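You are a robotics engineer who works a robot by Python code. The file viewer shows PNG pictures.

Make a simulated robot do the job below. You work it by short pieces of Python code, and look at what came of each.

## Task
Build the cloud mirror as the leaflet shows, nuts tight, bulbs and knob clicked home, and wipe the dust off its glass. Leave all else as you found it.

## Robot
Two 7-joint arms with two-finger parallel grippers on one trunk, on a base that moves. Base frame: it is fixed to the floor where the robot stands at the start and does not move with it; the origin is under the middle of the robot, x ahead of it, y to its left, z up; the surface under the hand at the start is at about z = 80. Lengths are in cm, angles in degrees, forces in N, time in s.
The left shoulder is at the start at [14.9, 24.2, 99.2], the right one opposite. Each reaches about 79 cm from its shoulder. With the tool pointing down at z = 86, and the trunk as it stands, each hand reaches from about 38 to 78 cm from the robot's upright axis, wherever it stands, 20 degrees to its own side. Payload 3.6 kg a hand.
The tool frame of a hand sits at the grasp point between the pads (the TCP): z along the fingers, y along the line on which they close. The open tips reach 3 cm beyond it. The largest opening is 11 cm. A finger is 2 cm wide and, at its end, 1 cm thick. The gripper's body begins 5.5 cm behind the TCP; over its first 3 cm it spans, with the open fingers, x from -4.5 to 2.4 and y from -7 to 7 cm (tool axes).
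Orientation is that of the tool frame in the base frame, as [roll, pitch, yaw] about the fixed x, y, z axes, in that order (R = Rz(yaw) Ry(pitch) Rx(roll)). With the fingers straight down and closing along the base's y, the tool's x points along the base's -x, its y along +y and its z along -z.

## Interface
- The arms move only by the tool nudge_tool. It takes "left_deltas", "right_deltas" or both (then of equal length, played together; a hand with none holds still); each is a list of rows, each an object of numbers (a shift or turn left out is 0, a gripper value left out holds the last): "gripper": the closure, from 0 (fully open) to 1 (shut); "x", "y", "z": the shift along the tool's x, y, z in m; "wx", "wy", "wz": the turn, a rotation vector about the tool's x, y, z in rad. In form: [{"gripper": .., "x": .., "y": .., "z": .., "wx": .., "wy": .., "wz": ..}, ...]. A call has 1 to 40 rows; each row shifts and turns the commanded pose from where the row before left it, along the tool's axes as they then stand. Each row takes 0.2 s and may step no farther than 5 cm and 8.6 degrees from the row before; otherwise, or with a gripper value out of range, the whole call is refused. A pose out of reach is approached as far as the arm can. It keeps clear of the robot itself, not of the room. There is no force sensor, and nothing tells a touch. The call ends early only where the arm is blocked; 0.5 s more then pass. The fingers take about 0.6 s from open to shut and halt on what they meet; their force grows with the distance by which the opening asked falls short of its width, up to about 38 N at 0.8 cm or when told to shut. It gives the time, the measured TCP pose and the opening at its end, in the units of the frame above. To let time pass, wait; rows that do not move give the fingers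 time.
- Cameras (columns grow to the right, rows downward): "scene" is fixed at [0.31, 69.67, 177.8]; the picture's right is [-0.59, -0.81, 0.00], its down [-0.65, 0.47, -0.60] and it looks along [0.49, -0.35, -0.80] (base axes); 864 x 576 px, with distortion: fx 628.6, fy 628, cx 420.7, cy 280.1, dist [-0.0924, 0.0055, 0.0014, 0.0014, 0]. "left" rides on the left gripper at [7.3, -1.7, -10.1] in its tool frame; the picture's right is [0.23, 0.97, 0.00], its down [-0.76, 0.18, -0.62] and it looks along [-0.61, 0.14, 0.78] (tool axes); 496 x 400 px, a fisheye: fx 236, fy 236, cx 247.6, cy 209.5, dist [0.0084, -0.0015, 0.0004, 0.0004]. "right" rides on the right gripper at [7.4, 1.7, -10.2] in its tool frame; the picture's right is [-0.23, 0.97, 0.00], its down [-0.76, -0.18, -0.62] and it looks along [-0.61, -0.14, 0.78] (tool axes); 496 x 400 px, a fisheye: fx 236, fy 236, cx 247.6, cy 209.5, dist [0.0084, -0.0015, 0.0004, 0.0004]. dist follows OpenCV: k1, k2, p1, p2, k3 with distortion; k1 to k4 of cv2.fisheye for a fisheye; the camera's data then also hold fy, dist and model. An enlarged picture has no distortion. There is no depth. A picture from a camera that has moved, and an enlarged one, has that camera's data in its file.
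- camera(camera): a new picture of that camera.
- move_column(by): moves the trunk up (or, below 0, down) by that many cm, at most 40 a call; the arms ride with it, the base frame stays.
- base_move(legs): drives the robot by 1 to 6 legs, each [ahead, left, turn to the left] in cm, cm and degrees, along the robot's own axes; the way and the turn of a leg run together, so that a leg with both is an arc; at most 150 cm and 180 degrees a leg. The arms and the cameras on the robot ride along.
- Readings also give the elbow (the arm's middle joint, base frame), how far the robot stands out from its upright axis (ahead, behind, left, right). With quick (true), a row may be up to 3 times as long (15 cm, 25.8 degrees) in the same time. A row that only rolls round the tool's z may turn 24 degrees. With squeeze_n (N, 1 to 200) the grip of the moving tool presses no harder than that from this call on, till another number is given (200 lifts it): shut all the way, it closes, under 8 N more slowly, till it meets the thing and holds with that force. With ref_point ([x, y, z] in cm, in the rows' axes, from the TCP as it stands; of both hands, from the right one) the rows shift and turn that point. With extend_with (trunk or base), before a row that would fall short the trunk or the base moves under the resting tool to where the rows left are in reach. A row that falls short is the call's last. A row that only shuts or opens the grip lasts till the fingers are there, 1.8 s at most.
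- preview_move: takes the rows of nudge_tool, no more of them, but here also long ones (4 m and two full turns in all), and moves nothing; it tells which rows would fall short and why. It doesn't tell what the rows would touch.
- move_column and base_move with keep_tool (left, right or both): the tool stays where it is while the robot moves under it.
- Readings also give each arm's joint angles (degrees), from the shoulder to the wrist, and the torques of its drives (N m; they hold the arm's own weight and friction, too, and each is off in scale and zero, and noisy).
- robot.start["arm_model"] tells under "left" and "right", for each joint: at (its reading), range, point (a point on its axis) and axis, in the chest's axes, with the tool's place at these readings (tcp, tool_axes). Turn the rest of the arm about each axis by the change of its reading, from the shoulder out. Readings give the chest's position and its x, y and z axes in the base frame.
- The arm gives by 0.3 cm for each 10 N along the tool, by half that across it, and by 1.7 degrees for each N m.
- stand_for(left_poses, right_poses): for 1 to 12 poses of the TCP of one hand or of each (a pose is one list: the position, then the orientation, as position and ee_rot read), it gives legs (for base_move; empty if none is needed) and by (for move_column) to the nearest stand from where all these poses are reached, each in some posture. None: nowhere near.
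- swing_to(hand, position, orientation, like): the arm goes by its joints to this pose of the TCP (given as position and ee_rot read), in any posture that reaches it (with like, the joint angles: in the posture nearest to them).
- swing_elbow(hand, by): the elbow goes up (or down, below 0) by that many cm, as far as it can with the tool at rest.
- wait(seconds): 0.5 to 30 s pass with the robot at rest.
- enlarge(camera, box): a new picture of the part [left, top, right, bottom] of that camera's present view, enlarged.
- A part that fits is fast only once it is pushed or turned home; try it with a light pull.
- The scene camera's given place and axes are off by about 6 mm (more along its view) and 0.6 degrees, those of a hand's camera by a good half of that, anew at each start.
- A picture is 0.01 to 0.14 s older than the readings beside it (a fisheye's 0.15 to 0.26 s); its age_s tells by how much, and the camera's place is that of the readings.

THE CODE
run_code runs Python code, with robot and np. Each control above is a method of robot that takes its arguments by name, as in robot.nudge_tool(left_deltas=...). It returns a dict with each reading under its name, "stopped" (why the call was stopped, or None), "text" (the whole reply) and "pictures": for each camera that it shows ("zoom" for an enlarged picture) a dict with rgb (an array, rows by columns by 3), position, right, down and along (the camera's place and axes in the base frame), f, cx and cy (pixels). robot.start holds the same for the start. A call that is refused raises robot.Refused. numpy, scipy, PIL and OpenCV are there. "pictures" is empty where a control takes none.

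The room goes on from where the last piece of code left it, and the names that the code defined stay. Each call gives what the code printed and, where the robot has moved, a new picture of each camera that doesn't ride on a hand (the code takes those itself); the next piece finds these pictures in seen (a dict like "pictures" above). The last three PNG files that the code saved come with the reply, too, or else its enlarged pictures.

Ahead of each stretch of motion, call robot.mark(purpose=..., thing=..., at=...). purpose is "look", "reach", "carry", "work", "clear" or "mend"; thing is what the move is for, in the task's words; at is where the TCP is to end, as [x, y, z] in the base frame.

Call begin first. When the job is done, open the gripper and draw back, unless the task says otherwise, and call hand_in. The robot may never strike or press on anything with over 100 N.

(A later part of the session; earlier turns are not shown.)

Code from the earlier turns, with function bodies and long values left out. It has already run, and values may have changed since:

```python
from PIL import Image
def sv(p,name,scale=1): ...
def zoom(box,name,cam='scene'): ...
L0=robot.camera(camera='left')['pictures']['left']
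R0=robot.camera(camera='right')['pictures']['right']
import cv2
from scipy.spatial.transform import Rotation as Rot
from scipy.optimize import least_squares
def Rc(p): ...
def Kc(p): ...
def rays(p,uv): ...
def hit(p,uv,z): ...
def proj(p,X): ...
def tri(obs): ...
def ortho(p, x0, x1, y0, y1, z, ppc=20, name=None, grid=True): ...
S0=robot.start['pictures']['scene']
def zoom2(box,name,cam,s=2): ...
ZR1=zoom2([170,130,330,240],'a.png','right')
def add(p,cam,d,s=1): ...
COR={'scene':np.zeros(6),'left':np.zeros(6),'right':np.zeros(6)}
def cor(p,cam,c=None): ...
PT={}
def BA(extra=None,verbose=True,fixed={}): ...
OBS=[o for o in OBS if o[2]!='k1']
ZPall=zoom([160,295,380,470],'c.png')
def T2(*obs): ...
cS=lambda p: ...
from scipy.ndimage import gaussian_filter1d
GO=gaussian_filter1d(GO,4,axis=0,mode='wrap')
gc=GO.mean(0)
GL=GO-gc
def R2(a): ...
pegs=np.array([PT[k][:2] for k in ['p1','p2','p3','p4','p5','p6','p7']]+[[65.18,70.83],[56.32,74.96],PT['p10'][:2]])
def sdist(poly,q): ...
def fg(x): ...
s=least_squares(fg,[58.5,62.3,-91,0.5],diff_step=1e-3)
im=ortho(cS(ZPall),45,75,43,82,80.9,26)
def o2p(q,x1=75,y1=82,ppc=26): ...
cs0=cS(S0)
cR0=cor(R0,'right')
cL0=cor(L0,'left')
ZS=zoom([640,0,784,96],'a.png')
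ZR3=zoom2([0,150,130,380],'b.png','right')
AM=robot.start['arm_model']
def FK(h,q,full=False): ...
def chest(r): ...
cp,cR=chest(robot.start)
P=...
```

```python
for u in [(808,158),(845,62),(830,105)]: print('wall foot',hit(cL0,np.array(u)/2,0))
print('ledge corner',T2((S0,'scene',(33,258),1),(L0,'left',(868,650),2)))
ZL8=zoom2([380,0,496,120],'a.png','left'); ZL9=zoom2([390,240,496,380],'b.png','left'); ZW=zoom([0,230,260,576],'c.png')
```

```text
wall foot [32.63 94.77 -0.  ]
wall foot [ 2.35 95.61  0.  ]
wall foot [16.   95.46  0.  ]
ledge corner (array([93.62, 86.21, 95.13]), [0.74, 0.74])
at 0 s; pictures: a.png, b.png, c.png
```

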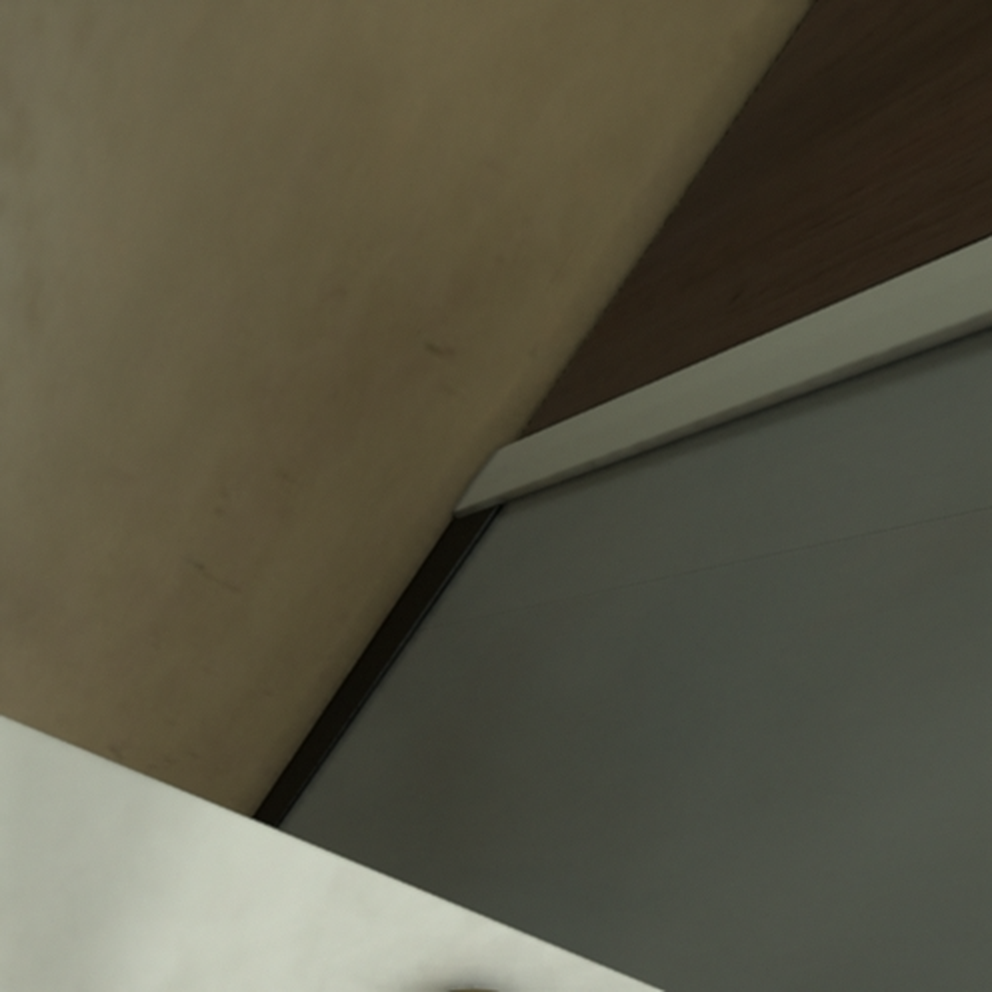

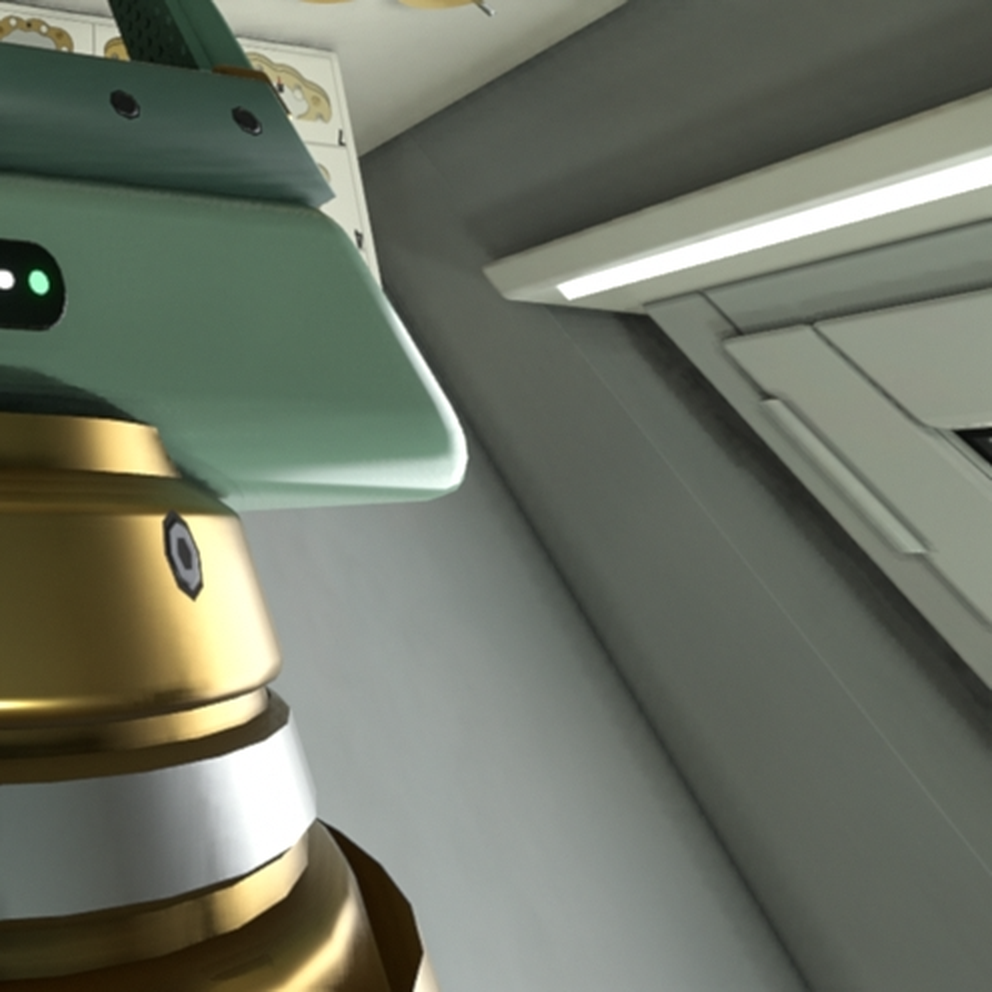

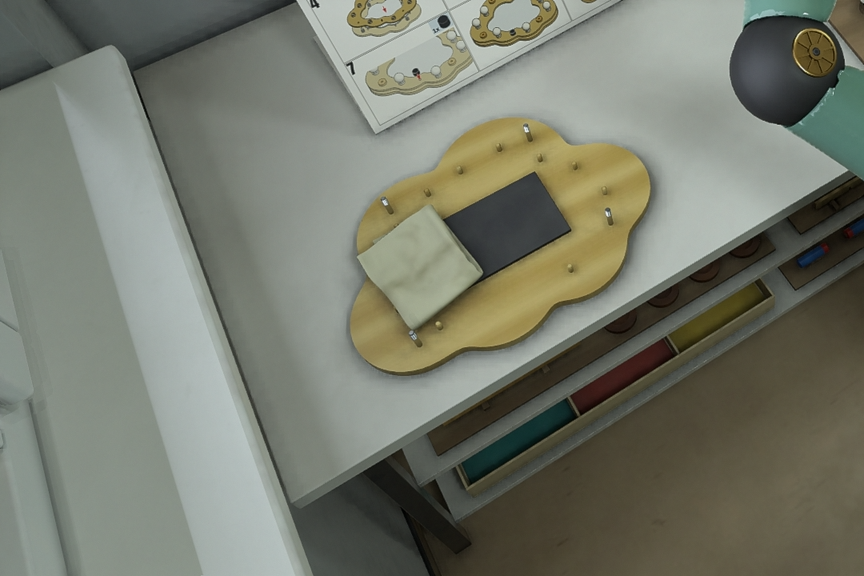

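```python
ST={'r':robot.start}; CMD={}
def meas(h,r=None):
    r=r or ST['r']; return np.array(r[h+'_position'],float),Rot.from_euler('xyz',r[h+'_ee_rot'],degrees=True).as_matrix()
def sync(*hs):
    for h in hs or ('left','right'): CMD[h]=meas(h)
sync()
def Rd(az,tilt=0,roll=0):
    # fingers down, tool x (camera side) toward azimuth az; tilt about tool y, roll about tool x
    a=np.radians(az); x=np.array([np.cos(a),np.sin(a),0]); z=np.array([0,0,-1.]); R=np.c_[x,np.cross(z,x),z]
    return R@Rot.from_euler('yx',[tilt,roll],degrees=True).as_matrix()
def azof(R): return np.degrees(np.arctan2(R[1,0],R[0,0]))
def show(r=None,hs=('left','right')):
    r=r or ST['r']
    print('t',r.get('clock'),'stopped',r.get('stopped'),'base',r.get('robot x, y, heading'))
    for h in hs:
        p,R=meas(h,r); print(' ',h,p,'az %.1f'%azof(R),'z',R[:,2].round(3).tolist(),'w',r[h+'_grip_width'],'q',r[h+'_joint angles'],'elb',r[h+'_elbow'],'tq',r[h+'_joint torques'])
def upd(r):
    if 'left_position' in r: ST['r']=r
    return r
def smooth(Ps,Rs,k=1):
    for _ in range(k):
        P=np.array([Ps[0]]*2+list(Ps)+[Ps[-1]]*2); Ps=list(.25*P[:-2]+.5*P[1:-1]+.25*P[2:])
        M=np.array([Rs[0]]*2+list(Rs)+[Rs[-1]]*2); M=.25*M[:-2]+.5*M[1:-1]+.25*M[2:]
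        Rs=[(lambda U,S,V:U@V)(*np.linalg.svd(m)) for m in M]
    return Ps,Rs
def W(p=None,R=None,g=None,v=4.,w=7.5,n=1): return dict(p=p,R=R,g=g,v=v,w=w,n=n)
def plan(wps,sm=1):
    # wps: {hand:[W,...]} equal length
    hs=list(wps); P={h:[CMD[h][0]] for h in hs}; Rr={h:[CMD[h][1]] for h in hs}; G={h:[None] for h in hs}
    for i in range(len(wps[hs[0]])):
        n=1; tg={}
        for h in hs:
            w=wps[h][i]; p=P[h][-1] if w['p'] is None else np.array(w['p'],float); R=Rr[h][-1] if w['R'] is None else w['R']
            rv=Rot.from_matrix(Rr[h][-1].T@R).as_rotvec(); tg[h]=(P[h][-1],p,Rr[h][-1],rv,w['g'])
            n=max(n,w['n'],int(np.ceil(np.linalg.norm(p-P[h][-1])/w['v']-1e-6)),int(np.ceil(np.degrees(np.linalg.norm(rv))/w['w']-1e-6)))
        for h in hs:
            p0,p,R0,rv,g=tg[h]
            for k in range(1,n+1):
                P[h].append(p0+(p-p0)*k/n); Rr[h].append(R0@Rot.from_rotvec(rv*k/n).as_matrix()); G[h].append(g)
    out={}
    for h in hs:
        Ps,Rs=smooth(P[h],Rr[h],sm); out[h]=(Ps,Rs,[None]*sm+G[h]+[None]*sm)
    return out
def torows(Ps,Rs,G):
    rows=[]
    for i in range(1,len(Ps)):
        d=Rs[i-1].T@(Ps[i]-Ps[i-1])/100; w=Rot.from_matrix(Rs[i-1].T@Rs[i]).as_rotvec()
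        r=dict(x=float(d[0]),y=float(d[1]),z=float(d[2]),wx=float(w[0]),wy=float(w[1]),wz=float(w[2]))
        if G[i] is not None: r['gripper']=float(np.clip(1-G[i]/11.,0,1))
        rows.append(r)
    return rows
def run(pl,preview=False,**kw):
    rows={h:torows(*pl[h]) for h in pl}; n=len(next(iter(rows.values())))
    if preview:
        t=robot.preview_move(**{h+'_deltas':rows[h][:40] for h in rows})['text']; print('preview',n,t); return t
    for i in range(0,n,40):
        r=upd(robot.nudge_tool(**{h+'_deltas':rows[h][i:i+40] for h in rows},**kw))
        j=min(i+40,n)
        for h in pl: CMD[h]=(pl[h][0][j],pl[h][1][j])
        if r['stopped'] or 'short' in r['text']:
            print('!!',r['text']); sync(*pl); raise RuntimeError('move ended early')
    return r
def go(h,*wps,sm=1,preview=False,**kw): return run(plan({h:list(wps)},sm),preview,**kw)
def go2(l,r,sm=1,preview=False,**kw): return run(plan({'left':l,'right':r},sm),preview,**kw)
def grip(hs,width,**kw):
    hs=[hs] if isinstance(hs,str) else hs
    return upd(robot.nudge_tool(**{h+'_deltas':[dict(gripper=float(np.clip(1-width/11.,0,1)))] for h in hs},**kw))
def basepose(): return np.array(ST['r']['robot x, y, heading'],float)
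def leg_to(b,t):
    d=R2(-b[2])@(np.array(t[:2])-b[:2]); th=np.radians(t[2]-b[2])
    if abs(th)>1e-4:
        A=np.array([[np.sin(th),-(1-np.cos(th))],[1-np.cos(th),np.sin(th)]])/th; d=np.linalg.solve(A,d)
    return [float(d[0]),float(d[1]),float(t[2]-b[2])]
def drive(*ts,**kw):
    b=basepose(); legs=[]
    for t in ts: legs.append(leg_to(b,t)); b=np.array(t,float)
    r=upd(robot.base_move(legs=legs,**kw)); sync()
    if r['stopped']: print('!!',r['text'])
    return r
def chest_at(b):
    c,R=chest(ST['r']); b0=basepose(); Rz=Rot.from_euler('z',b[2]-b0[2],degrees=True).as_matrix()
    return Rz@(c-[b0[0],b0[1],0])+[b[0],b[1],0],Rz@R
def IK(h,p,R,q0,b,wq=0.002):
    c,Rc_=chest_at(b); rg=np.array(AM[h]['range']); q0=np.clip(q0,rg[:,0]+1.01,rg[:,1]-1.01)
    def f(q):
        P,Rr=FK(h,q); mid=(q-rg.mean(1))/(rg[:,1]-rg[:,0])*2
        return np.r_[c+Rc_@P-p,20*Rot.from_matrix((Rc_@Rr).T@R).as_rotvec(),wq*(q-q0),0.05*mid**5]
    s=least_squares(f,q0,bounds=(rg[:,0]+1,rg[:,1]-1)); pts=c+FK(h,s.x,True)[2]@Rc_.T
    return s.x,np.linalg.norm(s.fun[:6]),pts
def track(h,poses,q,b,pr=True):
    for p,R in poses:
        q,e,pts=IK(h,np.array(p,float),R,q,b)
        if pr: print(h,np.array(p,float),'az%.0f'%azof(R),'err %.2f'%e,q.round(0),'elb',pts[3].round(0),'j5',pts[4].round(0))
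    return q
qL=np.array(robot.start['left_joint angles']); qR=np.array(robot.start['right_joint angles'])
print('leg foot',hit(cs0,(620,332),0),hit(cs0,(243,570),0))
track('left',[((60,45,98),Rd(180)),((59,70.5,95),Rd(180)),((59,70.5,84.5),Rd(180)),((60,30,84),Rd(180))],qL,(9,8,0))
for b in [(12,-50,20),(13,-53,28)]:
    print(b)
    track('left',[((60,-30,100),Rd(180)),((66.5,-41,95),Rd(180)),((66.5,-41,84.4),Rd(190))],qL,b)
    track('right',[((70,-55,110),Rd(180)),((84,-41,95),Rd(180)),((84,-41,84.4),Rd(180))],qR,b)
```

```text
leg foot [ 50.68 -47.95   0.  ] [57.82 88.36  0.  ]
left [60. 45. 98.] az180 err 0.00 [ 150.   66. -106.  103.  160. -134.   87.] elb [ 37.  59. 108.] j5 [ 45.  56. 112.]
left [59.  70.5 95. ] az180 err 0.00 [ 142.   76. -101.   64.  144. -143.   43.] elb [ 33.  62. 104.] j5 [ 41.  66. 107.]
left [59.  70.5 84.5] az180 err 0.00 [ 130.   82. -104.   72.  130. -117.   29.] elb [ 31.  63. 101.] j5 [ 40.  67. 102.]
left [60. 30. 84.] az180 err 0.00 [ 133.   50. -109.  117.  131.  -98.   94.] elb [ 45.  54. 107.] j5 [ 51.  47. 106.]
(12, -50, 20)
left [ 60. -30. 100.] az180 err 0.00 [ 142.   15.  -94.   88.  159. -117.   93.] elb [ 41.  -8. 115.] j5 [ 49. -14. 117.]
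left [ 66.5 -41.   95. ] az180 err 0.00 [ 134.   -9.  -93.   63.  152. -115.   91.] elb [ 47. -20. 111.] j5 [ 55. -26. 113.]
left [ 66.5 -41.   84.4] az-170 err 0.00 [ 124.   -7.  -99.   71.  137. -102.   98.] elb [ 48. -19. 105.] j5 [ 56. -25. 105.]
right [ 70. -55. 110.] az180 err 0.00 [ 155.   40.  -99.   85. -116.  146. -171.] elb [ 58. -78. 117.] j5 [ 63. -72. 122.]
right [ 84. -41.  95.] az180 err 0.09 [ 136.    9. -119.   41.  -93.  114. -171.] elb [ 62. -60. 111.] j5 [ 70. -55. 113.]
right [ 84.  -41.   84.4] az180 err 0.00 [ 126.   14. -116.   51.  -95.   99. -158.] elb [ 64. -62. 106.] j5 [ 72. -56. 106.]
(13, -53, 28)
left [ 60. -30. 100.] az180 err 0.00 [ 140.    7.  -92.   81.  159. -119.   87.] elb [ 39. -11. 114.] j5 [ 47. -16. 117.]
left [ 66.5 -41.   95. ] az180 err 0.00 [ 133.  -18.  -91.   54.  152. -118.   84.] elb [ 44. -23. 110.] j5 [ 53. -27. 112.]
left [ 66.5 -41.   84.4] az-170 err 0.00 [ 122.  -16.  -97.   63.  137. -104.   92.] elb [ 46. -21. 105.] j5 [ 54. -26. 105.]
right [ 70. -55. 110.] az180 err 0.00 [ 159.   49. -101.   92. -119.  151. -167.] elb [ 61. -79. 116.] j5 [ 66. -72. 121.]
right [ 84. -41.  95.] az180 err 0.00 [ 130.   26.  -98.   57. -119.  124. -164.] elb [ 67. -64. 108.] j5 [ 74. -58. 111.]
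right [ 84.  -41.   84.4] az180 err 0.00 [ 118.   29.  -95.   65. -120.  111. -153.] elb [ 69. -65. 103.] j5 [ 75. -59. 103.]
at 0 s; pictures: none, as the robot has not moved
```

```python
def hity(p,uv,y):
    d=rays(p,uv)[0]; o=np.array(p['position']); return o+d*(y-o[1])/d[1]
for u in [(703,263),(670,292),(645,325),(633,440),(612,455),(585,475),(565,497),(553,530),(700,195),(715,150)]:
    print(u,hity(cs0,u,0),hity(cs0,u,8),hity(cs0,u,14))
for z in (20,40,55,65): print('shelf front z',z,hit(cs0,(240,554),z),hit(cs0,(218,535),z))
for z in (60,66,70): print('stand',z,robot.stand_for(left_poses=[[60,30,z+50,180,0,180]])['text'])
```

```text
(703, 263) [ 22.87   0.   102.  ] [ 20.35   8.   110.62] [ 18.45  14.   117.08]
(670, 292) [25.33  0.   91.47] [ 22.53   8.   101.29] [ 20.42  14.   108.65]
(645, 325) [26.55  0.   79.51] [23.61  8.   90.69] [21.4  14.   99.08]
(633, 440) [16.57  0.   43.91] [14.76  8.   59.16] [13.41 14.   70.59]
(612, 455) [18.61  0.   30.53] [16.57  8.   47.3 ] [15.04 14.   59.88]
(585, 475) [21.65  0.    9.32] [19.26  8.   28.51] [17.47 14.   42.9 ]
(565, 497) [ 23.29   0.   -14.2 ] [20.72  8.    7.67] [18.79 14.   24.08]
(553, 530) [ 20.99   0.   -45.04] [ 18.68   8.   -19.65] [16.94 14.   -0.61]
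(700, 195) [ 28.1    0.   112.69] [ 24.98   8.   120.09] [ 22.64  14.   125.64]
(715, 150) [ 28.95   0.   120.78] [ 25.73   8.   127.26] [ 23.32  14.   132.12]
shelf front z 20 [55.11 85.16 20.  ] [62.28 87.54 20.  ]
shelf front z 40 [48.21 83.25 40.  ] [54.47 85.33 40.  ]
shelf front z 55 [43.03 81.82 55.  ] [48.61 83.67 55.  ]
shelf front z 65 [39.58 80.87 65.  ] [44.7  82.57 65.  ]
stand 60 legs: [[7.5, 0.0, 0.0]]
by: 0.0
stand 66 legs: [[15.0, 0.0, 0.0]]
by: 0.0
stand 70 legs: [[15.0, 0.0, 0.0]]
by: 10.0
at 0 s; pictures: scene
```

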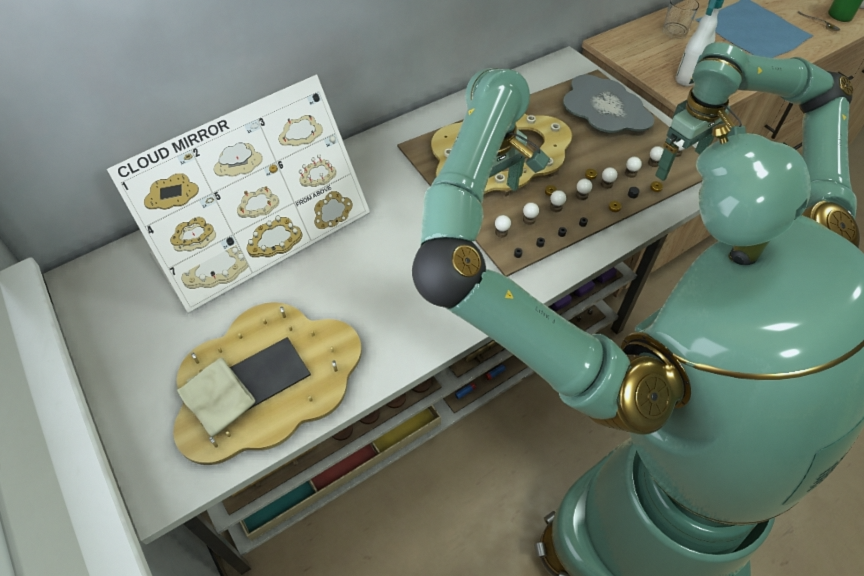

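```python
robot.mark(purpose='reach',thing='cloth on the back plate',at=[58.8,70.6,84.5])
r=upd(robot.move_column(by=12)); sync(); print(r['text'])
r=drive((9,10,0)); print(r['text'])
```

```text
clock: 2.0
left_position: [54.5, 16.98, 114.52]
left_ee_rot: [179.8, 0.3, -179.8]
left_grip_width: 10.99
left_joint angles: [140.5, 27.5, -109.4, 78.3, 162.7, -119.1, 87.4]
left_joint torques: [16.43, -1.76, 5.38, -2.46, 0.48, -0.38, 0.06]
left_elbow: [32.75, 35.91, 128.37]
right_position: [43.14, -23.55, 109.59]
right_ee_rot: [-180.0, 0.0, -179.9]
right_grip_width: 11.0
right_joint angles: [130.9, 53.2, -91.6, 114.5, -110.8, 127.5, -161.7]
right_joint torques: [11.45, -3.74, 6.42, -2.64, 0.03, 0.17, -0.05]
right_elbow: [28.29, -47.46, 121.65]
trunk travel left (down, up): [-23.3, 53.0]
robot x, y, heading: [-0.1, 0.03, 0.2]
stands out: [59.7, 27.0, 43.7, 53.8]
chest position: [7.91, -0.05, 111.9]
chest axes: [[0.9764, 0.0, -0.2159], [0.0, 1.0, 0.0001], [0.2159, -0.0001, 0.9764]]
clock: 4.4
left_position: [63.55, 26.67, 114.7]
left_ee_rot: [179.8, 0.2, 179.9]
left_grip_width: 10.99
left_joint angles: [140.6, 27.3, -109.5, 78.1, 163.0, -119.3, 87.4]
left_joint torques: [16.05, -2.2, 5.25, -2.1, 0.35, -0.24, 0.03]
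left_elbow: [42.34, 45.75, 128.8]
right_position: [51.86, -13.88, 109.74]
right_ee_rot: [-179.9, 0.0, 179.8]
right_grip_width: 11.0
right_joint angles: [131.0, 53.1, -91.6, 114.4, -110.7, 127.6, -161.8]
right_joint torques: [10.7, -2.86, 6.11, -2.18, -0.04, 0.07, 0.01]
right_elbow: [37.25, -37.66, 121.83]
trunk travel left (down, up): [-23.3, 53.0]
robot x, y, heading: [9.33, 9.38, 0.0]
stands out: [59.6, 32.7, 43.6, 53.8]
chest position: [16.94, 9.92, 111.84]
chest axes: [[0.9766, -0.0038, -0.2149], [0.004, 1.0, 0.0002], [0.2149, -0.0011, 0.9766]]
at 4 s; pictures: scene
```

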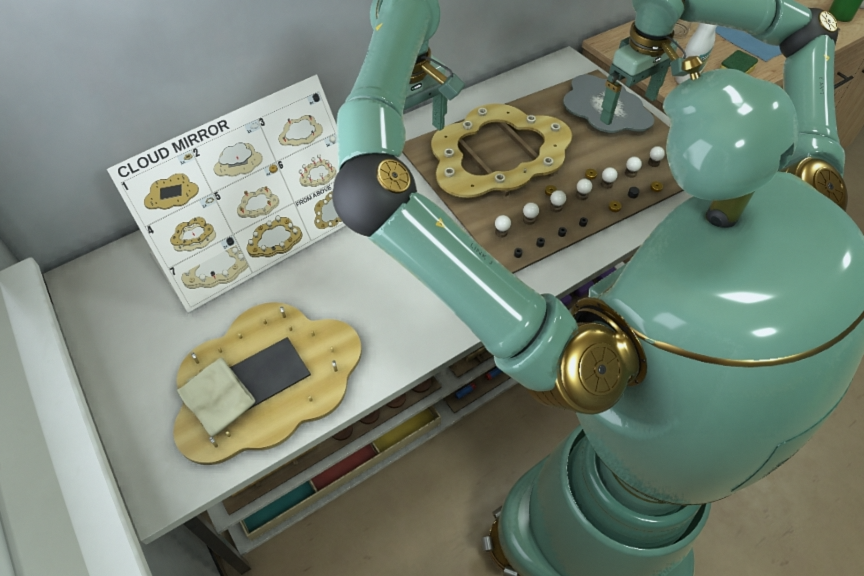

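```python
ZF2=zoom([425,95,581,205],'a.png')
R1=robot.camera(camera='right')['pictures']['right']; sv(R1,'b.png',2)
L1=robot.camera(camera='left')['pictures']['left']; sv(L1,'c.png',2)
```

```text
at 4 s; pictures: a.png, b.png, c.png
```

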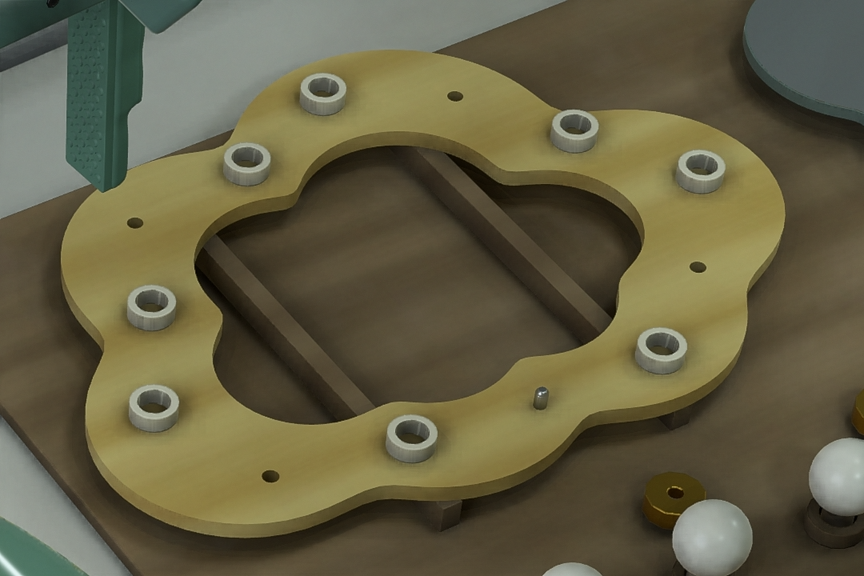

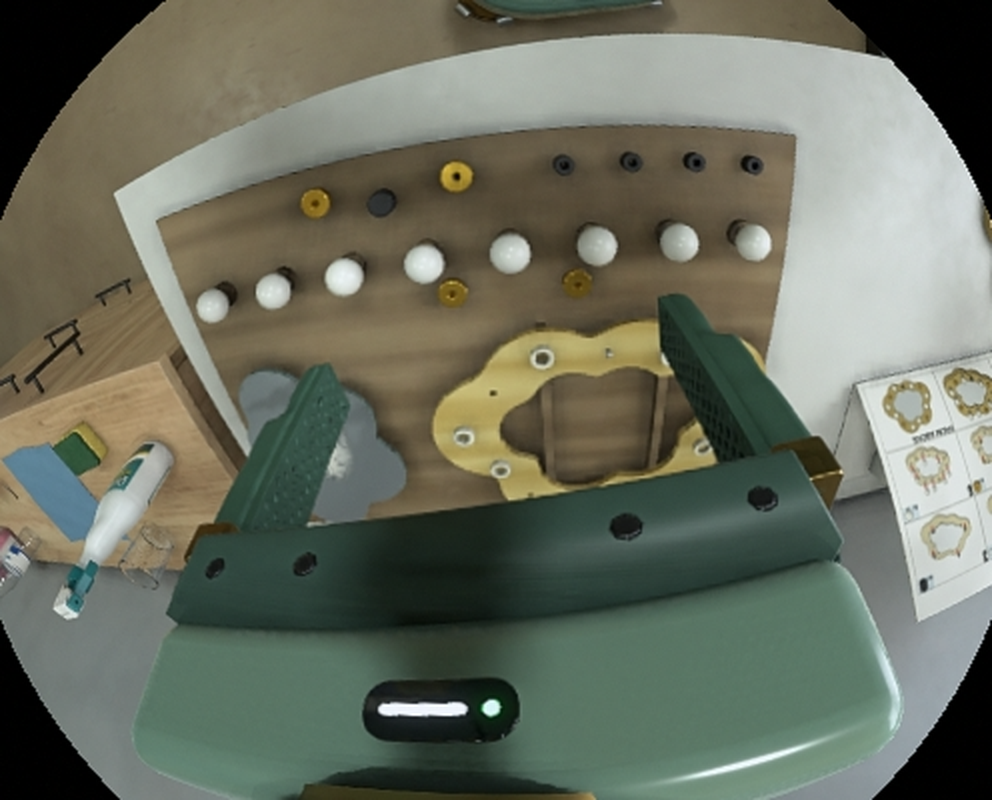

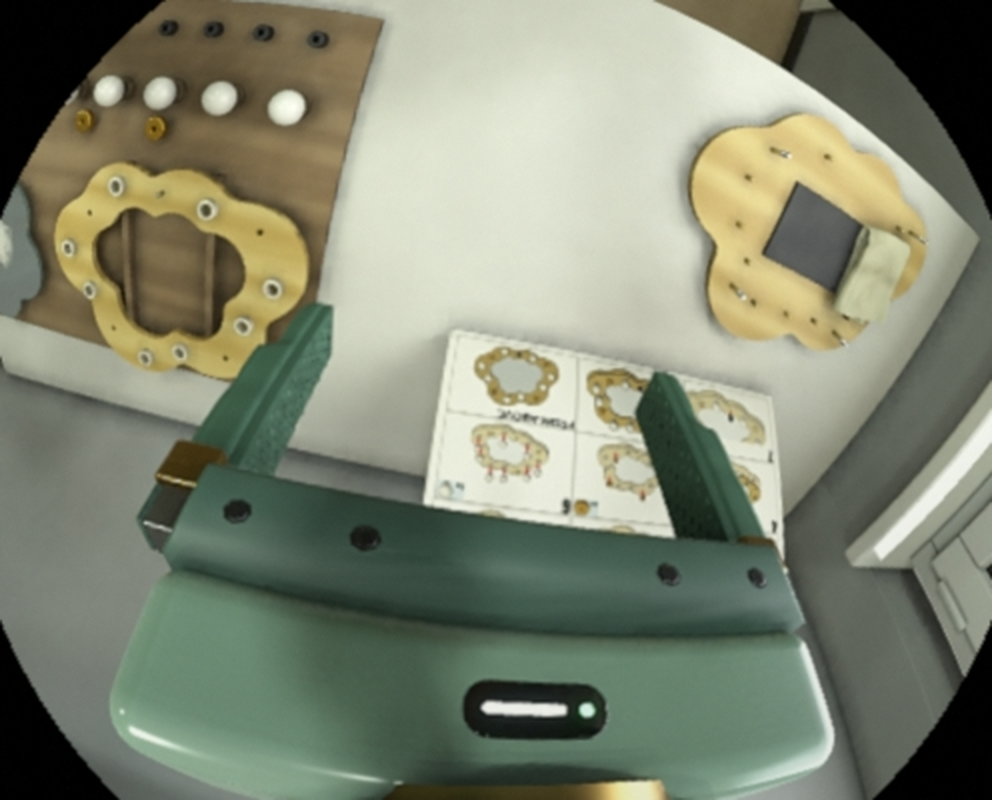

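```python
from scipy.ndimage import map_coordinates
POSE={}
def pkey(p,cam): return (cam,)+tuple(np.round(p['position'],2))+tuple(np.round(p['along'],4))+tuple(np.round(p['right'],4))
def corp(p,cam): return cor(p,cam,COR[cam]+POSE.get(pkey(p,cam),np.zeros(6)))
ZPRI={}
def BA(names_print=None,sp=0.05,sr=0.08):
    cnt={}
    for o in OBS: cnt.setdefault(o[2],set()).add(pkey(o[0],o[1]))
    names=sorted(n for n in cnt if len(cnt[n])>1 or n in ZPRI); ni={n:i for i,n in enumerate(names)}
    obs=[o for o in OBS if o[2] in ni]; cams=list(COR)
    keys=sorted({pkey(o[0],o[1]) for o in obs if o[1]!='scene'}); ki={k:i for i,k in enumerate(keys)}
    R0=np.array([(lambda U,S,V:U@V)(*np.linalg.svd(Rc(o[0]))) for o in obs]); o0=np.array([o[0]['position'] for o in obs])
    dc=np.array([Rc(o[0])@rays(o[0],o[3])[0] for o in obs]); dc/=np.linalg.norm(dc,axis=1)[:,None]
    ci=np.array([cams.index(o[1]) for o in obs]); pi=np.array([ki.get(pkey(o[0],o[1]),len(keys)) for o in obs]); xi=np.array([ni[o[2]] for o in obs])
    X0=[]
    for n in names:
        oo=[(corp(o[0],o[1]),o[3]) for o in obs if o[2]==n]
        X0.append(tri(oo)[0] if len(cnt[n])>1 else hit(oo[0][0],oo[0][1],ZPRI[n][0]))
    x0=np.r_[np.concatenate([COR[c] for c in cams]),np.ravel([POSE.get(k,np.zeros(6)) for k in keys]),np.ravel(X0)]
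    nk=len(keys); zi=[ni[n] for n in ZPRI if n in ni]; zv=np.array([ZPRI[n] for n in ZPRI if n in ni]).reshape(-1,2)
    sc=np.array([[.4,.4,.4,.4,.4,.7],[.25,.25,.25,.22,.22,.35],[.25,.25,.25,.22,.22,.35]])
    def f(x,raw=False):
        C=x[:18].reshape(3,6); Q=np.r_[x[18:18+6*nk].reshape(-1,6),np.zeros((1,6))]; X=x[18+6*nk:].reshape(-1,3)
        c=C[ci]+Q[pi]; v=np.einsum('nij,nj->ni',R0,X[xi]-o0)-c[:,3:]
        v=Rot.from_rotvec(np.radians(c[:,:3])).apply(v); e=np.cross(dc,v); d=np.linalg.norm(v,axis=1)
        if raw: return np.linalg.norm(e,axis=1),C,Q,X
        e=e/(0.012+d*np.where(ci==0,0.0002,0.0005))[:,None]
        return np.r_[e.ravel(),(C/sc).ravel(),(Q[:-1]/np.array([sr]*3+[sp]*3)).ravel(),(X[zi,2]-zv[:,0])/zv[:,1]]
    s=least_squares(f,x0,loss='soft_l1',f_scale=2,max_nfev=40)
    e,C,Q,X=f(s.x,True)
    for i,c in enumerate(cams): COR[c]=C[i].copy()
    for k in keys: POSE[k]=Q[ki[k]].copy()
    for n in names: PT[n]=X[ni[n]].copy()
    print({c:COR[c].round(2).tolist() for c in cams}); print('pose dev rms',np.sqrt((Q[:-1]**2).mean(0)).round(3),'max',np.abs(Q).max(0).round(2))
    for n in (names if names_print is None else names_print):
        if n in ni: print(n,PT[n],e[xi==ni[n]].round(2))
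def campic(cam):
    if cam=='scene': return S0
    return robot.camera(camera=cam)['pictures'][cam]
def zoomat(cam,X,half,base):
    q=corp(base,cam); X=np.array(X,float)
    uv=proj(q,X+half*np.array([[1,1,0],[1,-1,0],[-1,1,0],[-1,-1,0],[0,0,1],[0,0,-1]]))
    H,Wd=base['rgb'].shape[:2]; c=proj(q,X); s=max(np.abs(uv-c).max(),20 if cam!='scene' else 40)
    if not(0<c[0]<Wd and 0<c[1]<H): return None
    box=[int(max(0,c[0]-s)),int(max(0,c[1]-s)),int(min(Wd,c[0]+s+1)),int(min(H,c[1]+s+1))]
    return robot.enlarge(camera=cam,box=box)['pictures']['zoom']
def patch(q,X,half,N=200,sphere=False):
    X=np.array(X,float)
    if sphere:
        n=q['position']-X; n/=np.linalg.norm(n); e1=np.cross(n,[1,0,0.]); e1/=np.linalg.norm(e1); e1=-e1; e2=np.cross(e1,n)
    else: e1=np.array([0,-1.,0]); e2=np.array([-1.,0,0])
    t=(np.arange(N)-(N-1)/2)/N*2*half; A,B=np.meshgrid(t,t)
    uv=proj(q,X+A.reshape(-1,1)*e1+B.reshape(-1,1)*e2)
    im=cv2.remap(np.asarray(q['rgb']).astype('uint8'),uv[:,0].reshape(N,N).astype('f4'),uv[:,1].reshape(N,N).astype('f4'),cv2.INTER_CUBIC)
    return im,e1,e2
def fitcircle(im,rp,sr,sign=0,rtol=0.15,arc=None):
    g=cv2.GaussianBlur(im.astype('f4'),(0,0),1.5); N=len(im); c0=(N-1)/2
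    a=np.linspace(0,2*np.pi,60,endpoint=False) if arc is None else np.radians(np.linspace(arc[0],arc[1],50)); ca,sa=np.cos(a),np.sin(a)
    def score(cx,cy,r):
        cx=np.atleast_1d(cx)[:,None]; cy=np.atleast_1d(cy)[:,None]
        d=np.stack([map_coordinates(g[...,k],[cy+(r+2)*sa,cx+(r+2)*ca],order=1)-map_coordinates(g[...,k],[cy+(r-2)*sa,cx+(r-2)*ca],order=1) for k in range(3)],-1)
        v=np.linalg.norm(d,axis=-1) if sign==0 else np.maximum(sign*d.sum(-1),0)
        return np.sqrt(v).mean(1)
    best=(-1,); gx,gy=np.meshgrid(np.arange(-sr,sr+1,2.),np.arange(-sr,sr+1,2.)); gx=gx.ravel()+c0; gy=gy.ravel()+c0
    for r in np.arange(rp*(1-rtol),rp*(1+rtol)+.1,1.5):
        s=score(gx,gy,r); i=s.argmax()
        if s[i]>best[0]: best=(s[i],gx[i],gy[i],r)
    from scipy.optimize import minimize
    o=minimize(lambda x:-score(*x)[0],best[1:],method='Nelder-Mead',options=dict(initial_simplex=np.array(best[1:])+np.r_[np.zeros((1,3)),np.eye(3)],xatol=.05,fatol=1e-3))
    return o.x,-o.fun
TILES=[]; LAST={}
def spot(cam,base,name,X,r,search=0.5,sign=0,sphere=False,rtol=0.15,z=None,arc=None,q=None):
    half=r*1.25+search+0.1
    z=zoomat(cam,X,half,base) if z is None else z
    if z is None: return None
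    q=corp(z,cam) if q is None else q
    im,e1,e2=patch(q,X,half,200,sphere); k=200/(2*half)
    (cx,cy,rr),sc=fitcircle(im,r*k,int(search*k),sign,rtol,arc)
    Y=np.array(X)+(cx-99.5)/k*e1+(cy-99.5)/k*e2
    im=np.ascontiguousarray(im); cv2.circle(im,(int(round(cx*16)),int(round(cy*16))),int(round(rr*16)),(255,0,0),1,cv2.LINE_AA,4)
    cv2.putText(im,'%s %s r%.2f'%(cam[0],name,rr/k),(2,12),0,0.45,(0,255,255),1); TILES.append(im)
    LAST[(cam,name)]=(z,cam,name,proj(q,Y)); return Y
def montage(name,cols=6):
    t=TILES+[np.zeros((200,200,3),'uint8')]*(-len(TILES)%cols)
    Image.fromarray(np.vstack([np.hstack(t[i:i+cols]) for i in range(0,len(t),cols)])).save(name); TILES.clear()
def commit(skip=()):
    for k,v in LAST.items():
        if k not in skip and k[0][0]+' '+k[1] not in skip: OBS.append(v)
    LAST.clear()
q=cS(ZF2)
FH={'hA':(698,267),'hB':(455,96),'hC':(135,223),'hD':(271,476)}
FS={'k1':(661,344),'k2':(701,165),'k3':(575,124),'k4':(323,87),'k5':(247,157),'k6':(151,300),'k7':(154,401),'k8':(411,431)}
for cam,b in (('scene',S0),('right',R1),('left',L1)):
    for n,u in FH.items():
        if cam=='right' and n!='hA': continue
        spot(cam,b,n,hit(q,u,82.1),0.38,0.6,sign=1)
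    for n,u in FS.items():
        if cam=='right' and n not in('k1','k2','k3'): continue
        spot(cam,b,n,hit(q,u,82.9),1.1,0.6)
montage('a.png',7)
for n in ['s1','s2','s3','s4']: spot('right',R1,n,PT[n],0.35,0.4,sign=1); spot('left',L1,n,PT[n],0.35,0.4,sign=1)
for n in ['n1','n2','n3','n4']: spot('right',R1,n,PT[n],1.45,0.5,rtol=.06)
PT['b7']=np.array([54.6,-34.4,83.2]); PT['b8']=np.array([53.9,-41.4,83.2])
for i in range(1,9):
    spot('right',R1,'b%d'%i,PT['b%d'%i],1.7,0.5,sphere=True)
    if i>6: spot('scene',S0,'b%d'%i,PT['b%d'%i],1.7,0.5,sphere=True)
    if i<4: spot('left',L1,'b%d'%i,PT['b%d'%i],1.7,0.5,sphere=True)
spot('right',R1,'kn',PT['kn'],1.15,0.4,rtol=.08)
montage('b.png',7)
```

```text
at 4 s; pictures: a.png, b.png
```

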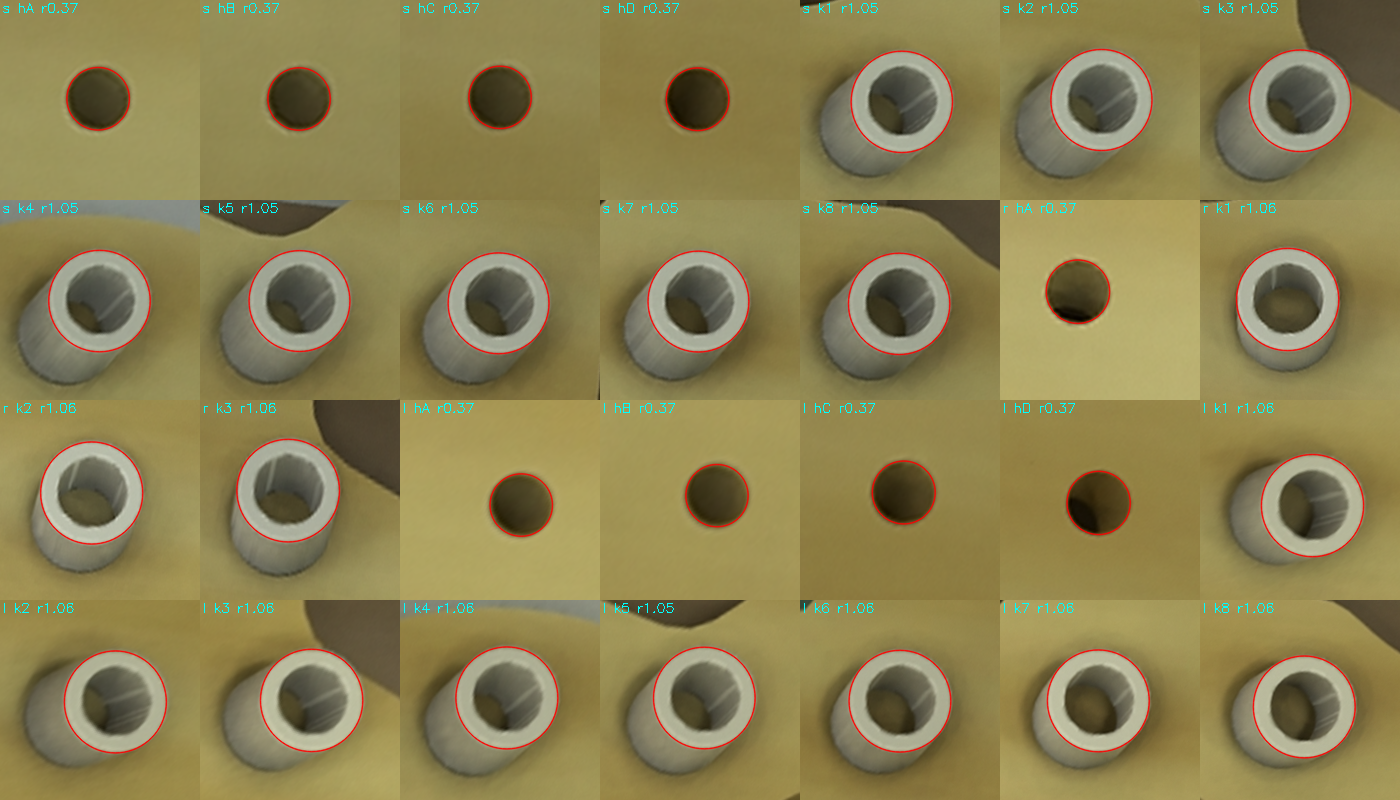

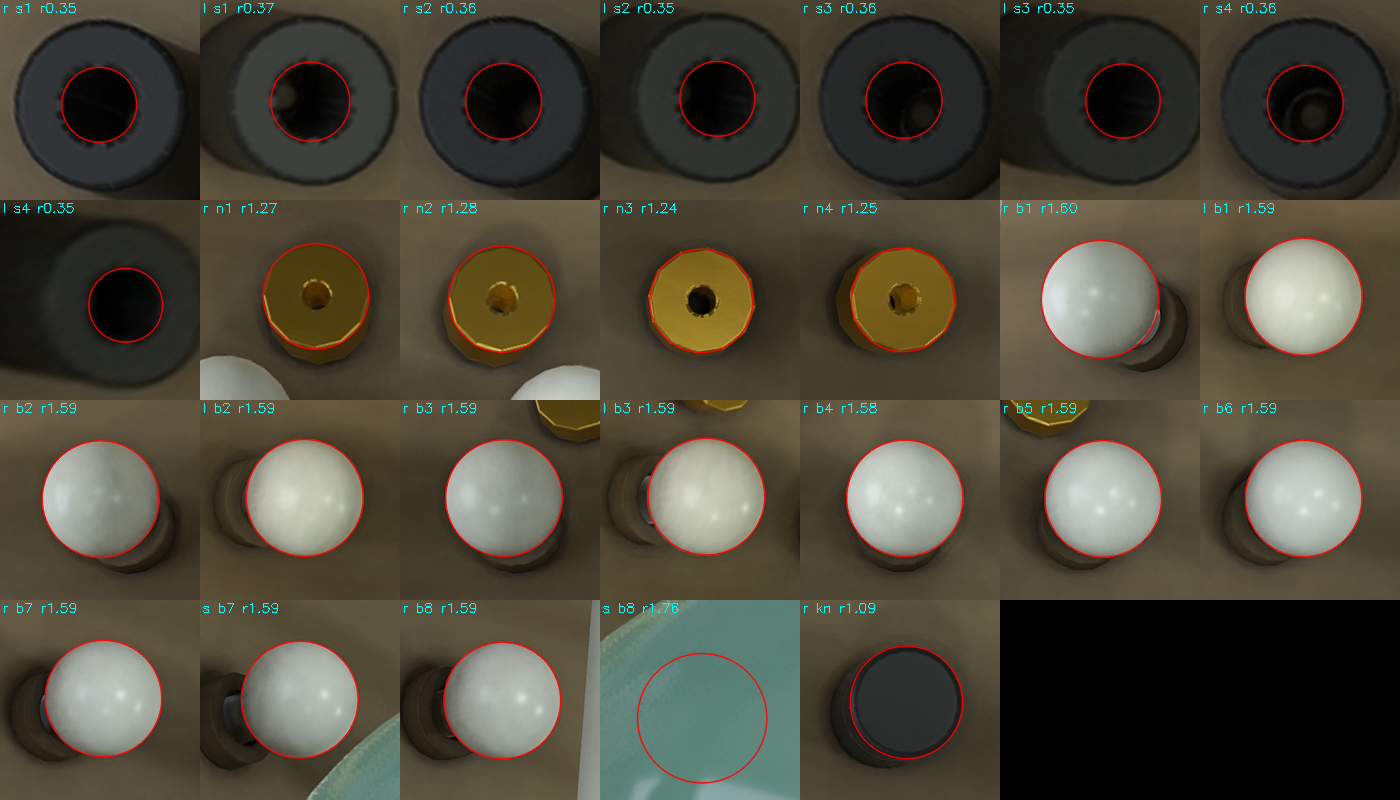

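```python
commit(skip=('s b8','r kn'))
add(ZR1,'right',dict(b7=(137,707)),2) if not any(o[2]=='b7' and o[0] is ZR1 for o in OBS) else None
ZPRI['b8']=(83.25,0.05)
import time; t=time.time(); BA(); print(time.time()-t)
R1c=corp(R1,'right'); ZR4=zoom2([10,200,110,320],'a.png','right'); ZR5=zoom2([105,170,215,275],'b.png','right')
go('left',W((57,55,101),Rd(182)),W((58,69,96),Rd(184)),W((58.8,70.6,84.55),Rd(184)),preview=True)
```

```text
{'scene': [0.35, 0.23, -0.3, -0.77, 0.07, -0.28], 'left': [0.52, -0.15, -0.18, -0.06, -0.2, -0.45], 'right': [0.01, -0.09, 0.13, -0.01, 0.11, 0.27]}
pose dev rms [0.02 0.01 0.04 0.01 0.02 0.02] max [0.04 0.02 0.06 0.02 0.03 0.02]
A [52.06 51.74 84.08] [0.01 0.01]
A0 [52.06 51.78 80.9 ] [0.01 0.01]
B [67.23 53.57 84.06] [0.02 0.02]
B0 [67.26 53.58 80.95] [0.01 0.01]
C [67.93 70.94 84.14] [0.02 0.03]
D [51.68 75.06 84.17] [0.02 0.03]
D0 [51.7  75.11 81.02] [0.04 0.09]
b1 [59.39  7.41 83.12] [0.01 0.02 0.02 0.   0.02]
b2 [58.62  0.42 83.12] [0.01 0.01 0.02 0.01 0.01]
b3 [57.85 -6.58 83.08] [0.02 0.02 0.01 0.01]
b4 [ 57.08 -13.57  83.05] [0.01 0.01 0.01 0.  ]
b5 [ 56.29 -20.55  83.06] [0.01 0.01 0.02]
b6 [ 55.51 -27.53  83.05] [0.02 0.01 0.02]
b7 [ 54.75 -34.53  83.01] [0.   0.01 0.01]
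b8 [ 53.92 -41.3   83.25] [0.]
cl1 [63.51 76.13 83.33] [0.   0.01]
cl2 [64.93 66.92 82.73] [0.03 0.05]
hA [ 70.73 -18.17  82.35] [0.   0.   0.01]
hB [ 86.   -17.32  82.38] [0. 0.]
hC [87.98 -0.12 82.27] [0.01 0.01]
hD [71.91  5.12 82.35] [0. 0.]
k1 [ 67.47 -12.82  83.15] [0.01 0.   0.  ]
k2 [ 75.01 -22.32  83.15] [0.   0.01 0.01]
k3 [ 80.49 -19.66  83.17] [0.   0.   0.01]
k4 [ 89.39 -12.16  83.16] [0.01 0.01]
k5 [87.73 -6.34 83.05] [0. 0.]
k6 [82.74  3.03 83.08] [0.01 0.  ]
k7 [77.71  6.81 83.12] [0.01 0.01]
k8 [69.77 -0.73 83.16] [0.01 0.01]
kn [ 50.78 -22.87  81.53] [0.01 0.  ]
n1 [61.68 -8.49 81.43] [0.03 0.02 0.  ]
n2 [ 60.2  -19.37  81.42] [0.02 0.04 0.   0.01]
n3 [ 50.21 -16.34  81.47] [0.01 0.01 0.02 0.02]
n4 [ 48.85 -28.29  81.47] [0.01 0.01 0.01]
p10 [52.11 72.53 82.11] [0.   0.01 0.02]
p2 [55.77 50.21 82.04] [0.02 0.02]
p3 [60.7  51.24 82.02] [0.01 0.01]
p4 [64.03 53.97 82.03] [0.01 0.01]
p5 [68.09 57.12 82.04] [0.02 0.02]
p6 [68.03 62.22 82.04] [0. 0.]
p7 [67.5  66.55 82.06] [0.02 0.03]
padF [62.73 55.38 81.46] [0.02 0.02]
padN [53.75 55.78 81.51] [0.01 0.02]
s1 [52.98  8.65 81.45] [0.04 0.01 0.03 0.01 0.02]
s2 [52.35  3.15 81.45] [0.01 0.01 0.   0.01 0.01]
s3 [51.75 -2.34 81.41] [0.01 0.03 0.03 0.01 0.03]
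s4 [51.16 -7.84 81.42] [0.01 0.03 0.01 0.03 0.02 0.03]
tc [50.56 13.9  80.14] [0.1  0.05 0.03]
0.4669644832611084
preview 18 every row is in reach
at 4 s; pictures: scene, a.png, b.png
```

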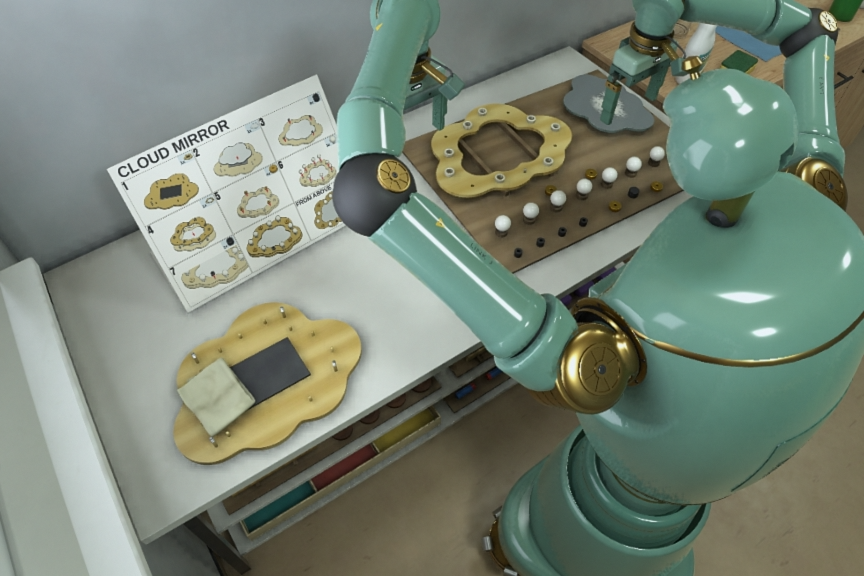

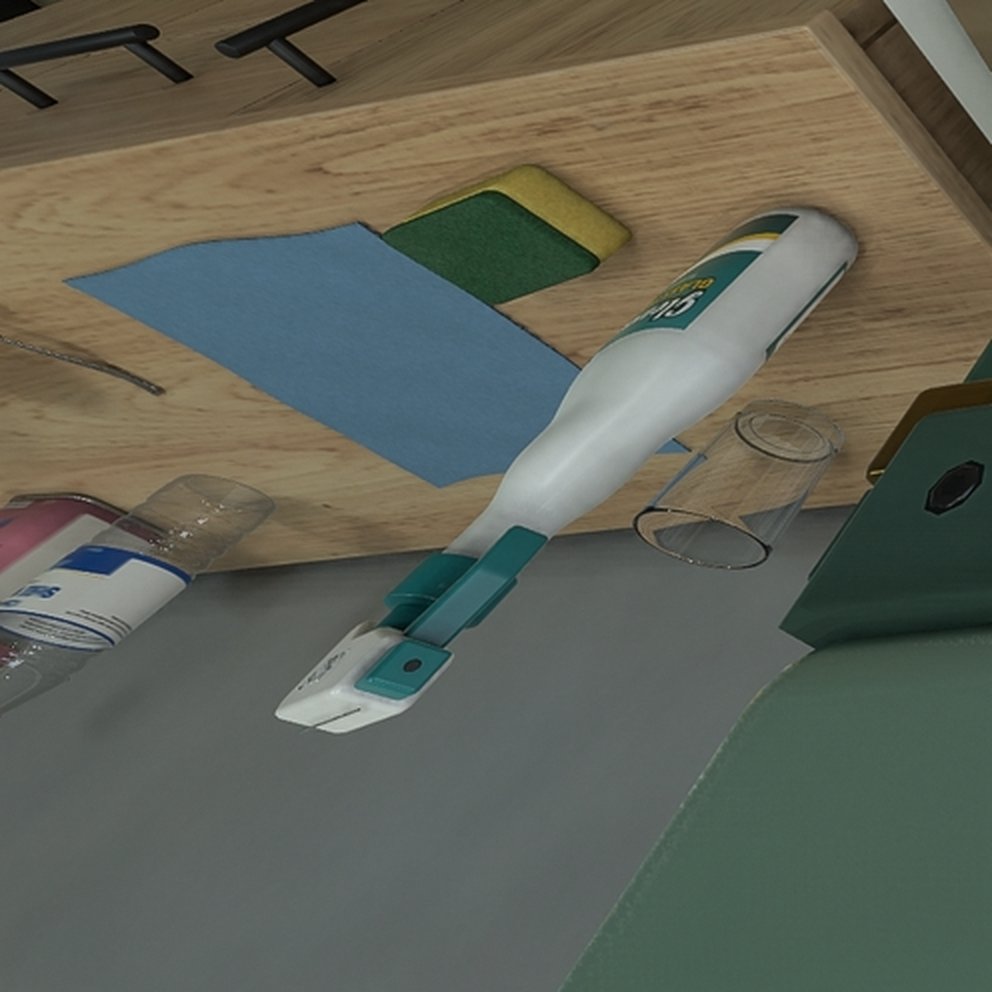

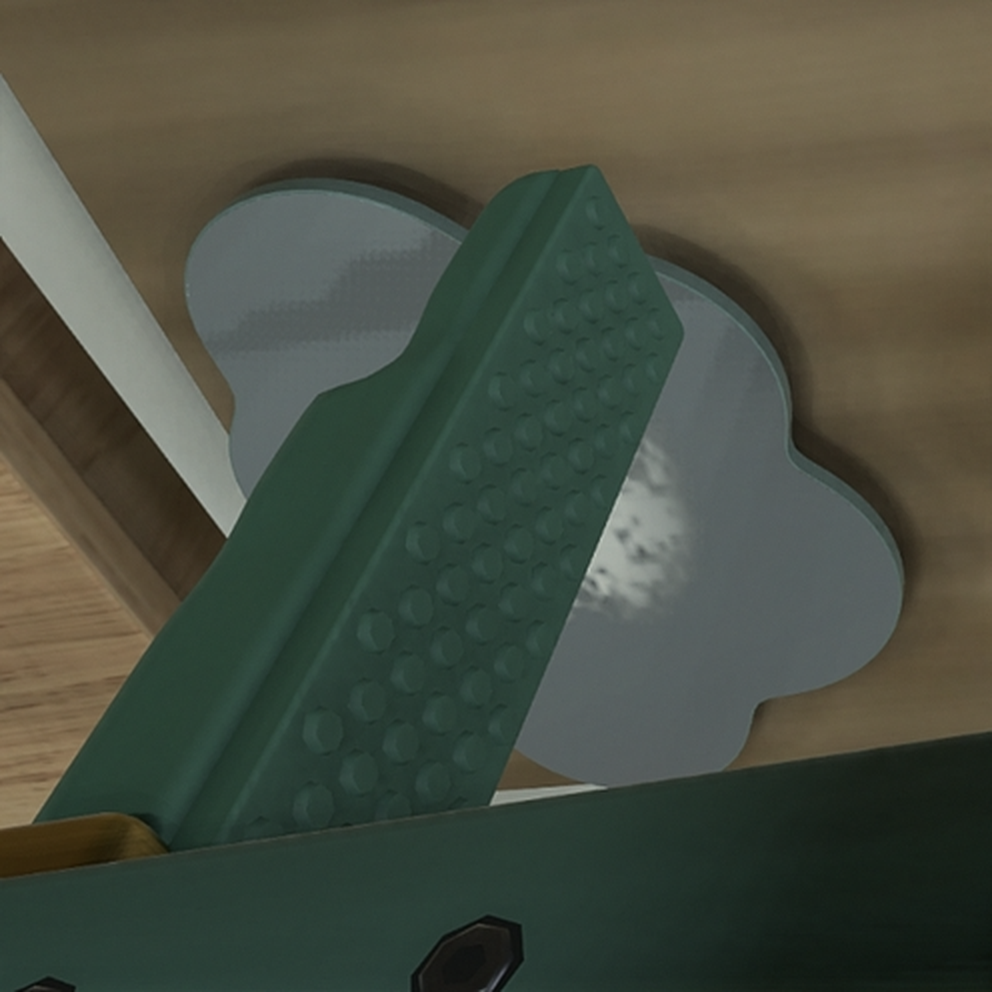

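```python
print('nozzle',tri([(corp(ZR4,'right'),(206,332)),(corp(ZS,'scene'),(438,-35))]))
r=go('left',W((57,55,102),Rd(182)),W((58.3,70.3,94),Rd(184))); show(r,['left']); print(CMD['left'][0])
L2=campic('left'); sv(L2,'a.png',2)
```

```text
nozzle (array([ 72.52, -67.7 , 104.13]), [0.37, 0.37])
t 8.4 stopped None base [9.33, 9.37, 0.0]
  left [58.38 70.27 93.88] az -176.1 z [0.0, -0.002, -1.0] w 10.99 q [116.9, 73.8, -107.6, 65.9, 129.4, -107.2, 29.5] elb [30.39, 63.39, 113.47] tq [12.45, -4.28, 5.98, 0.79, 0.34, -0.33, 0.03]
[58.3 70.3 94. ]
at 8 s; pictures: scene, a.png
```

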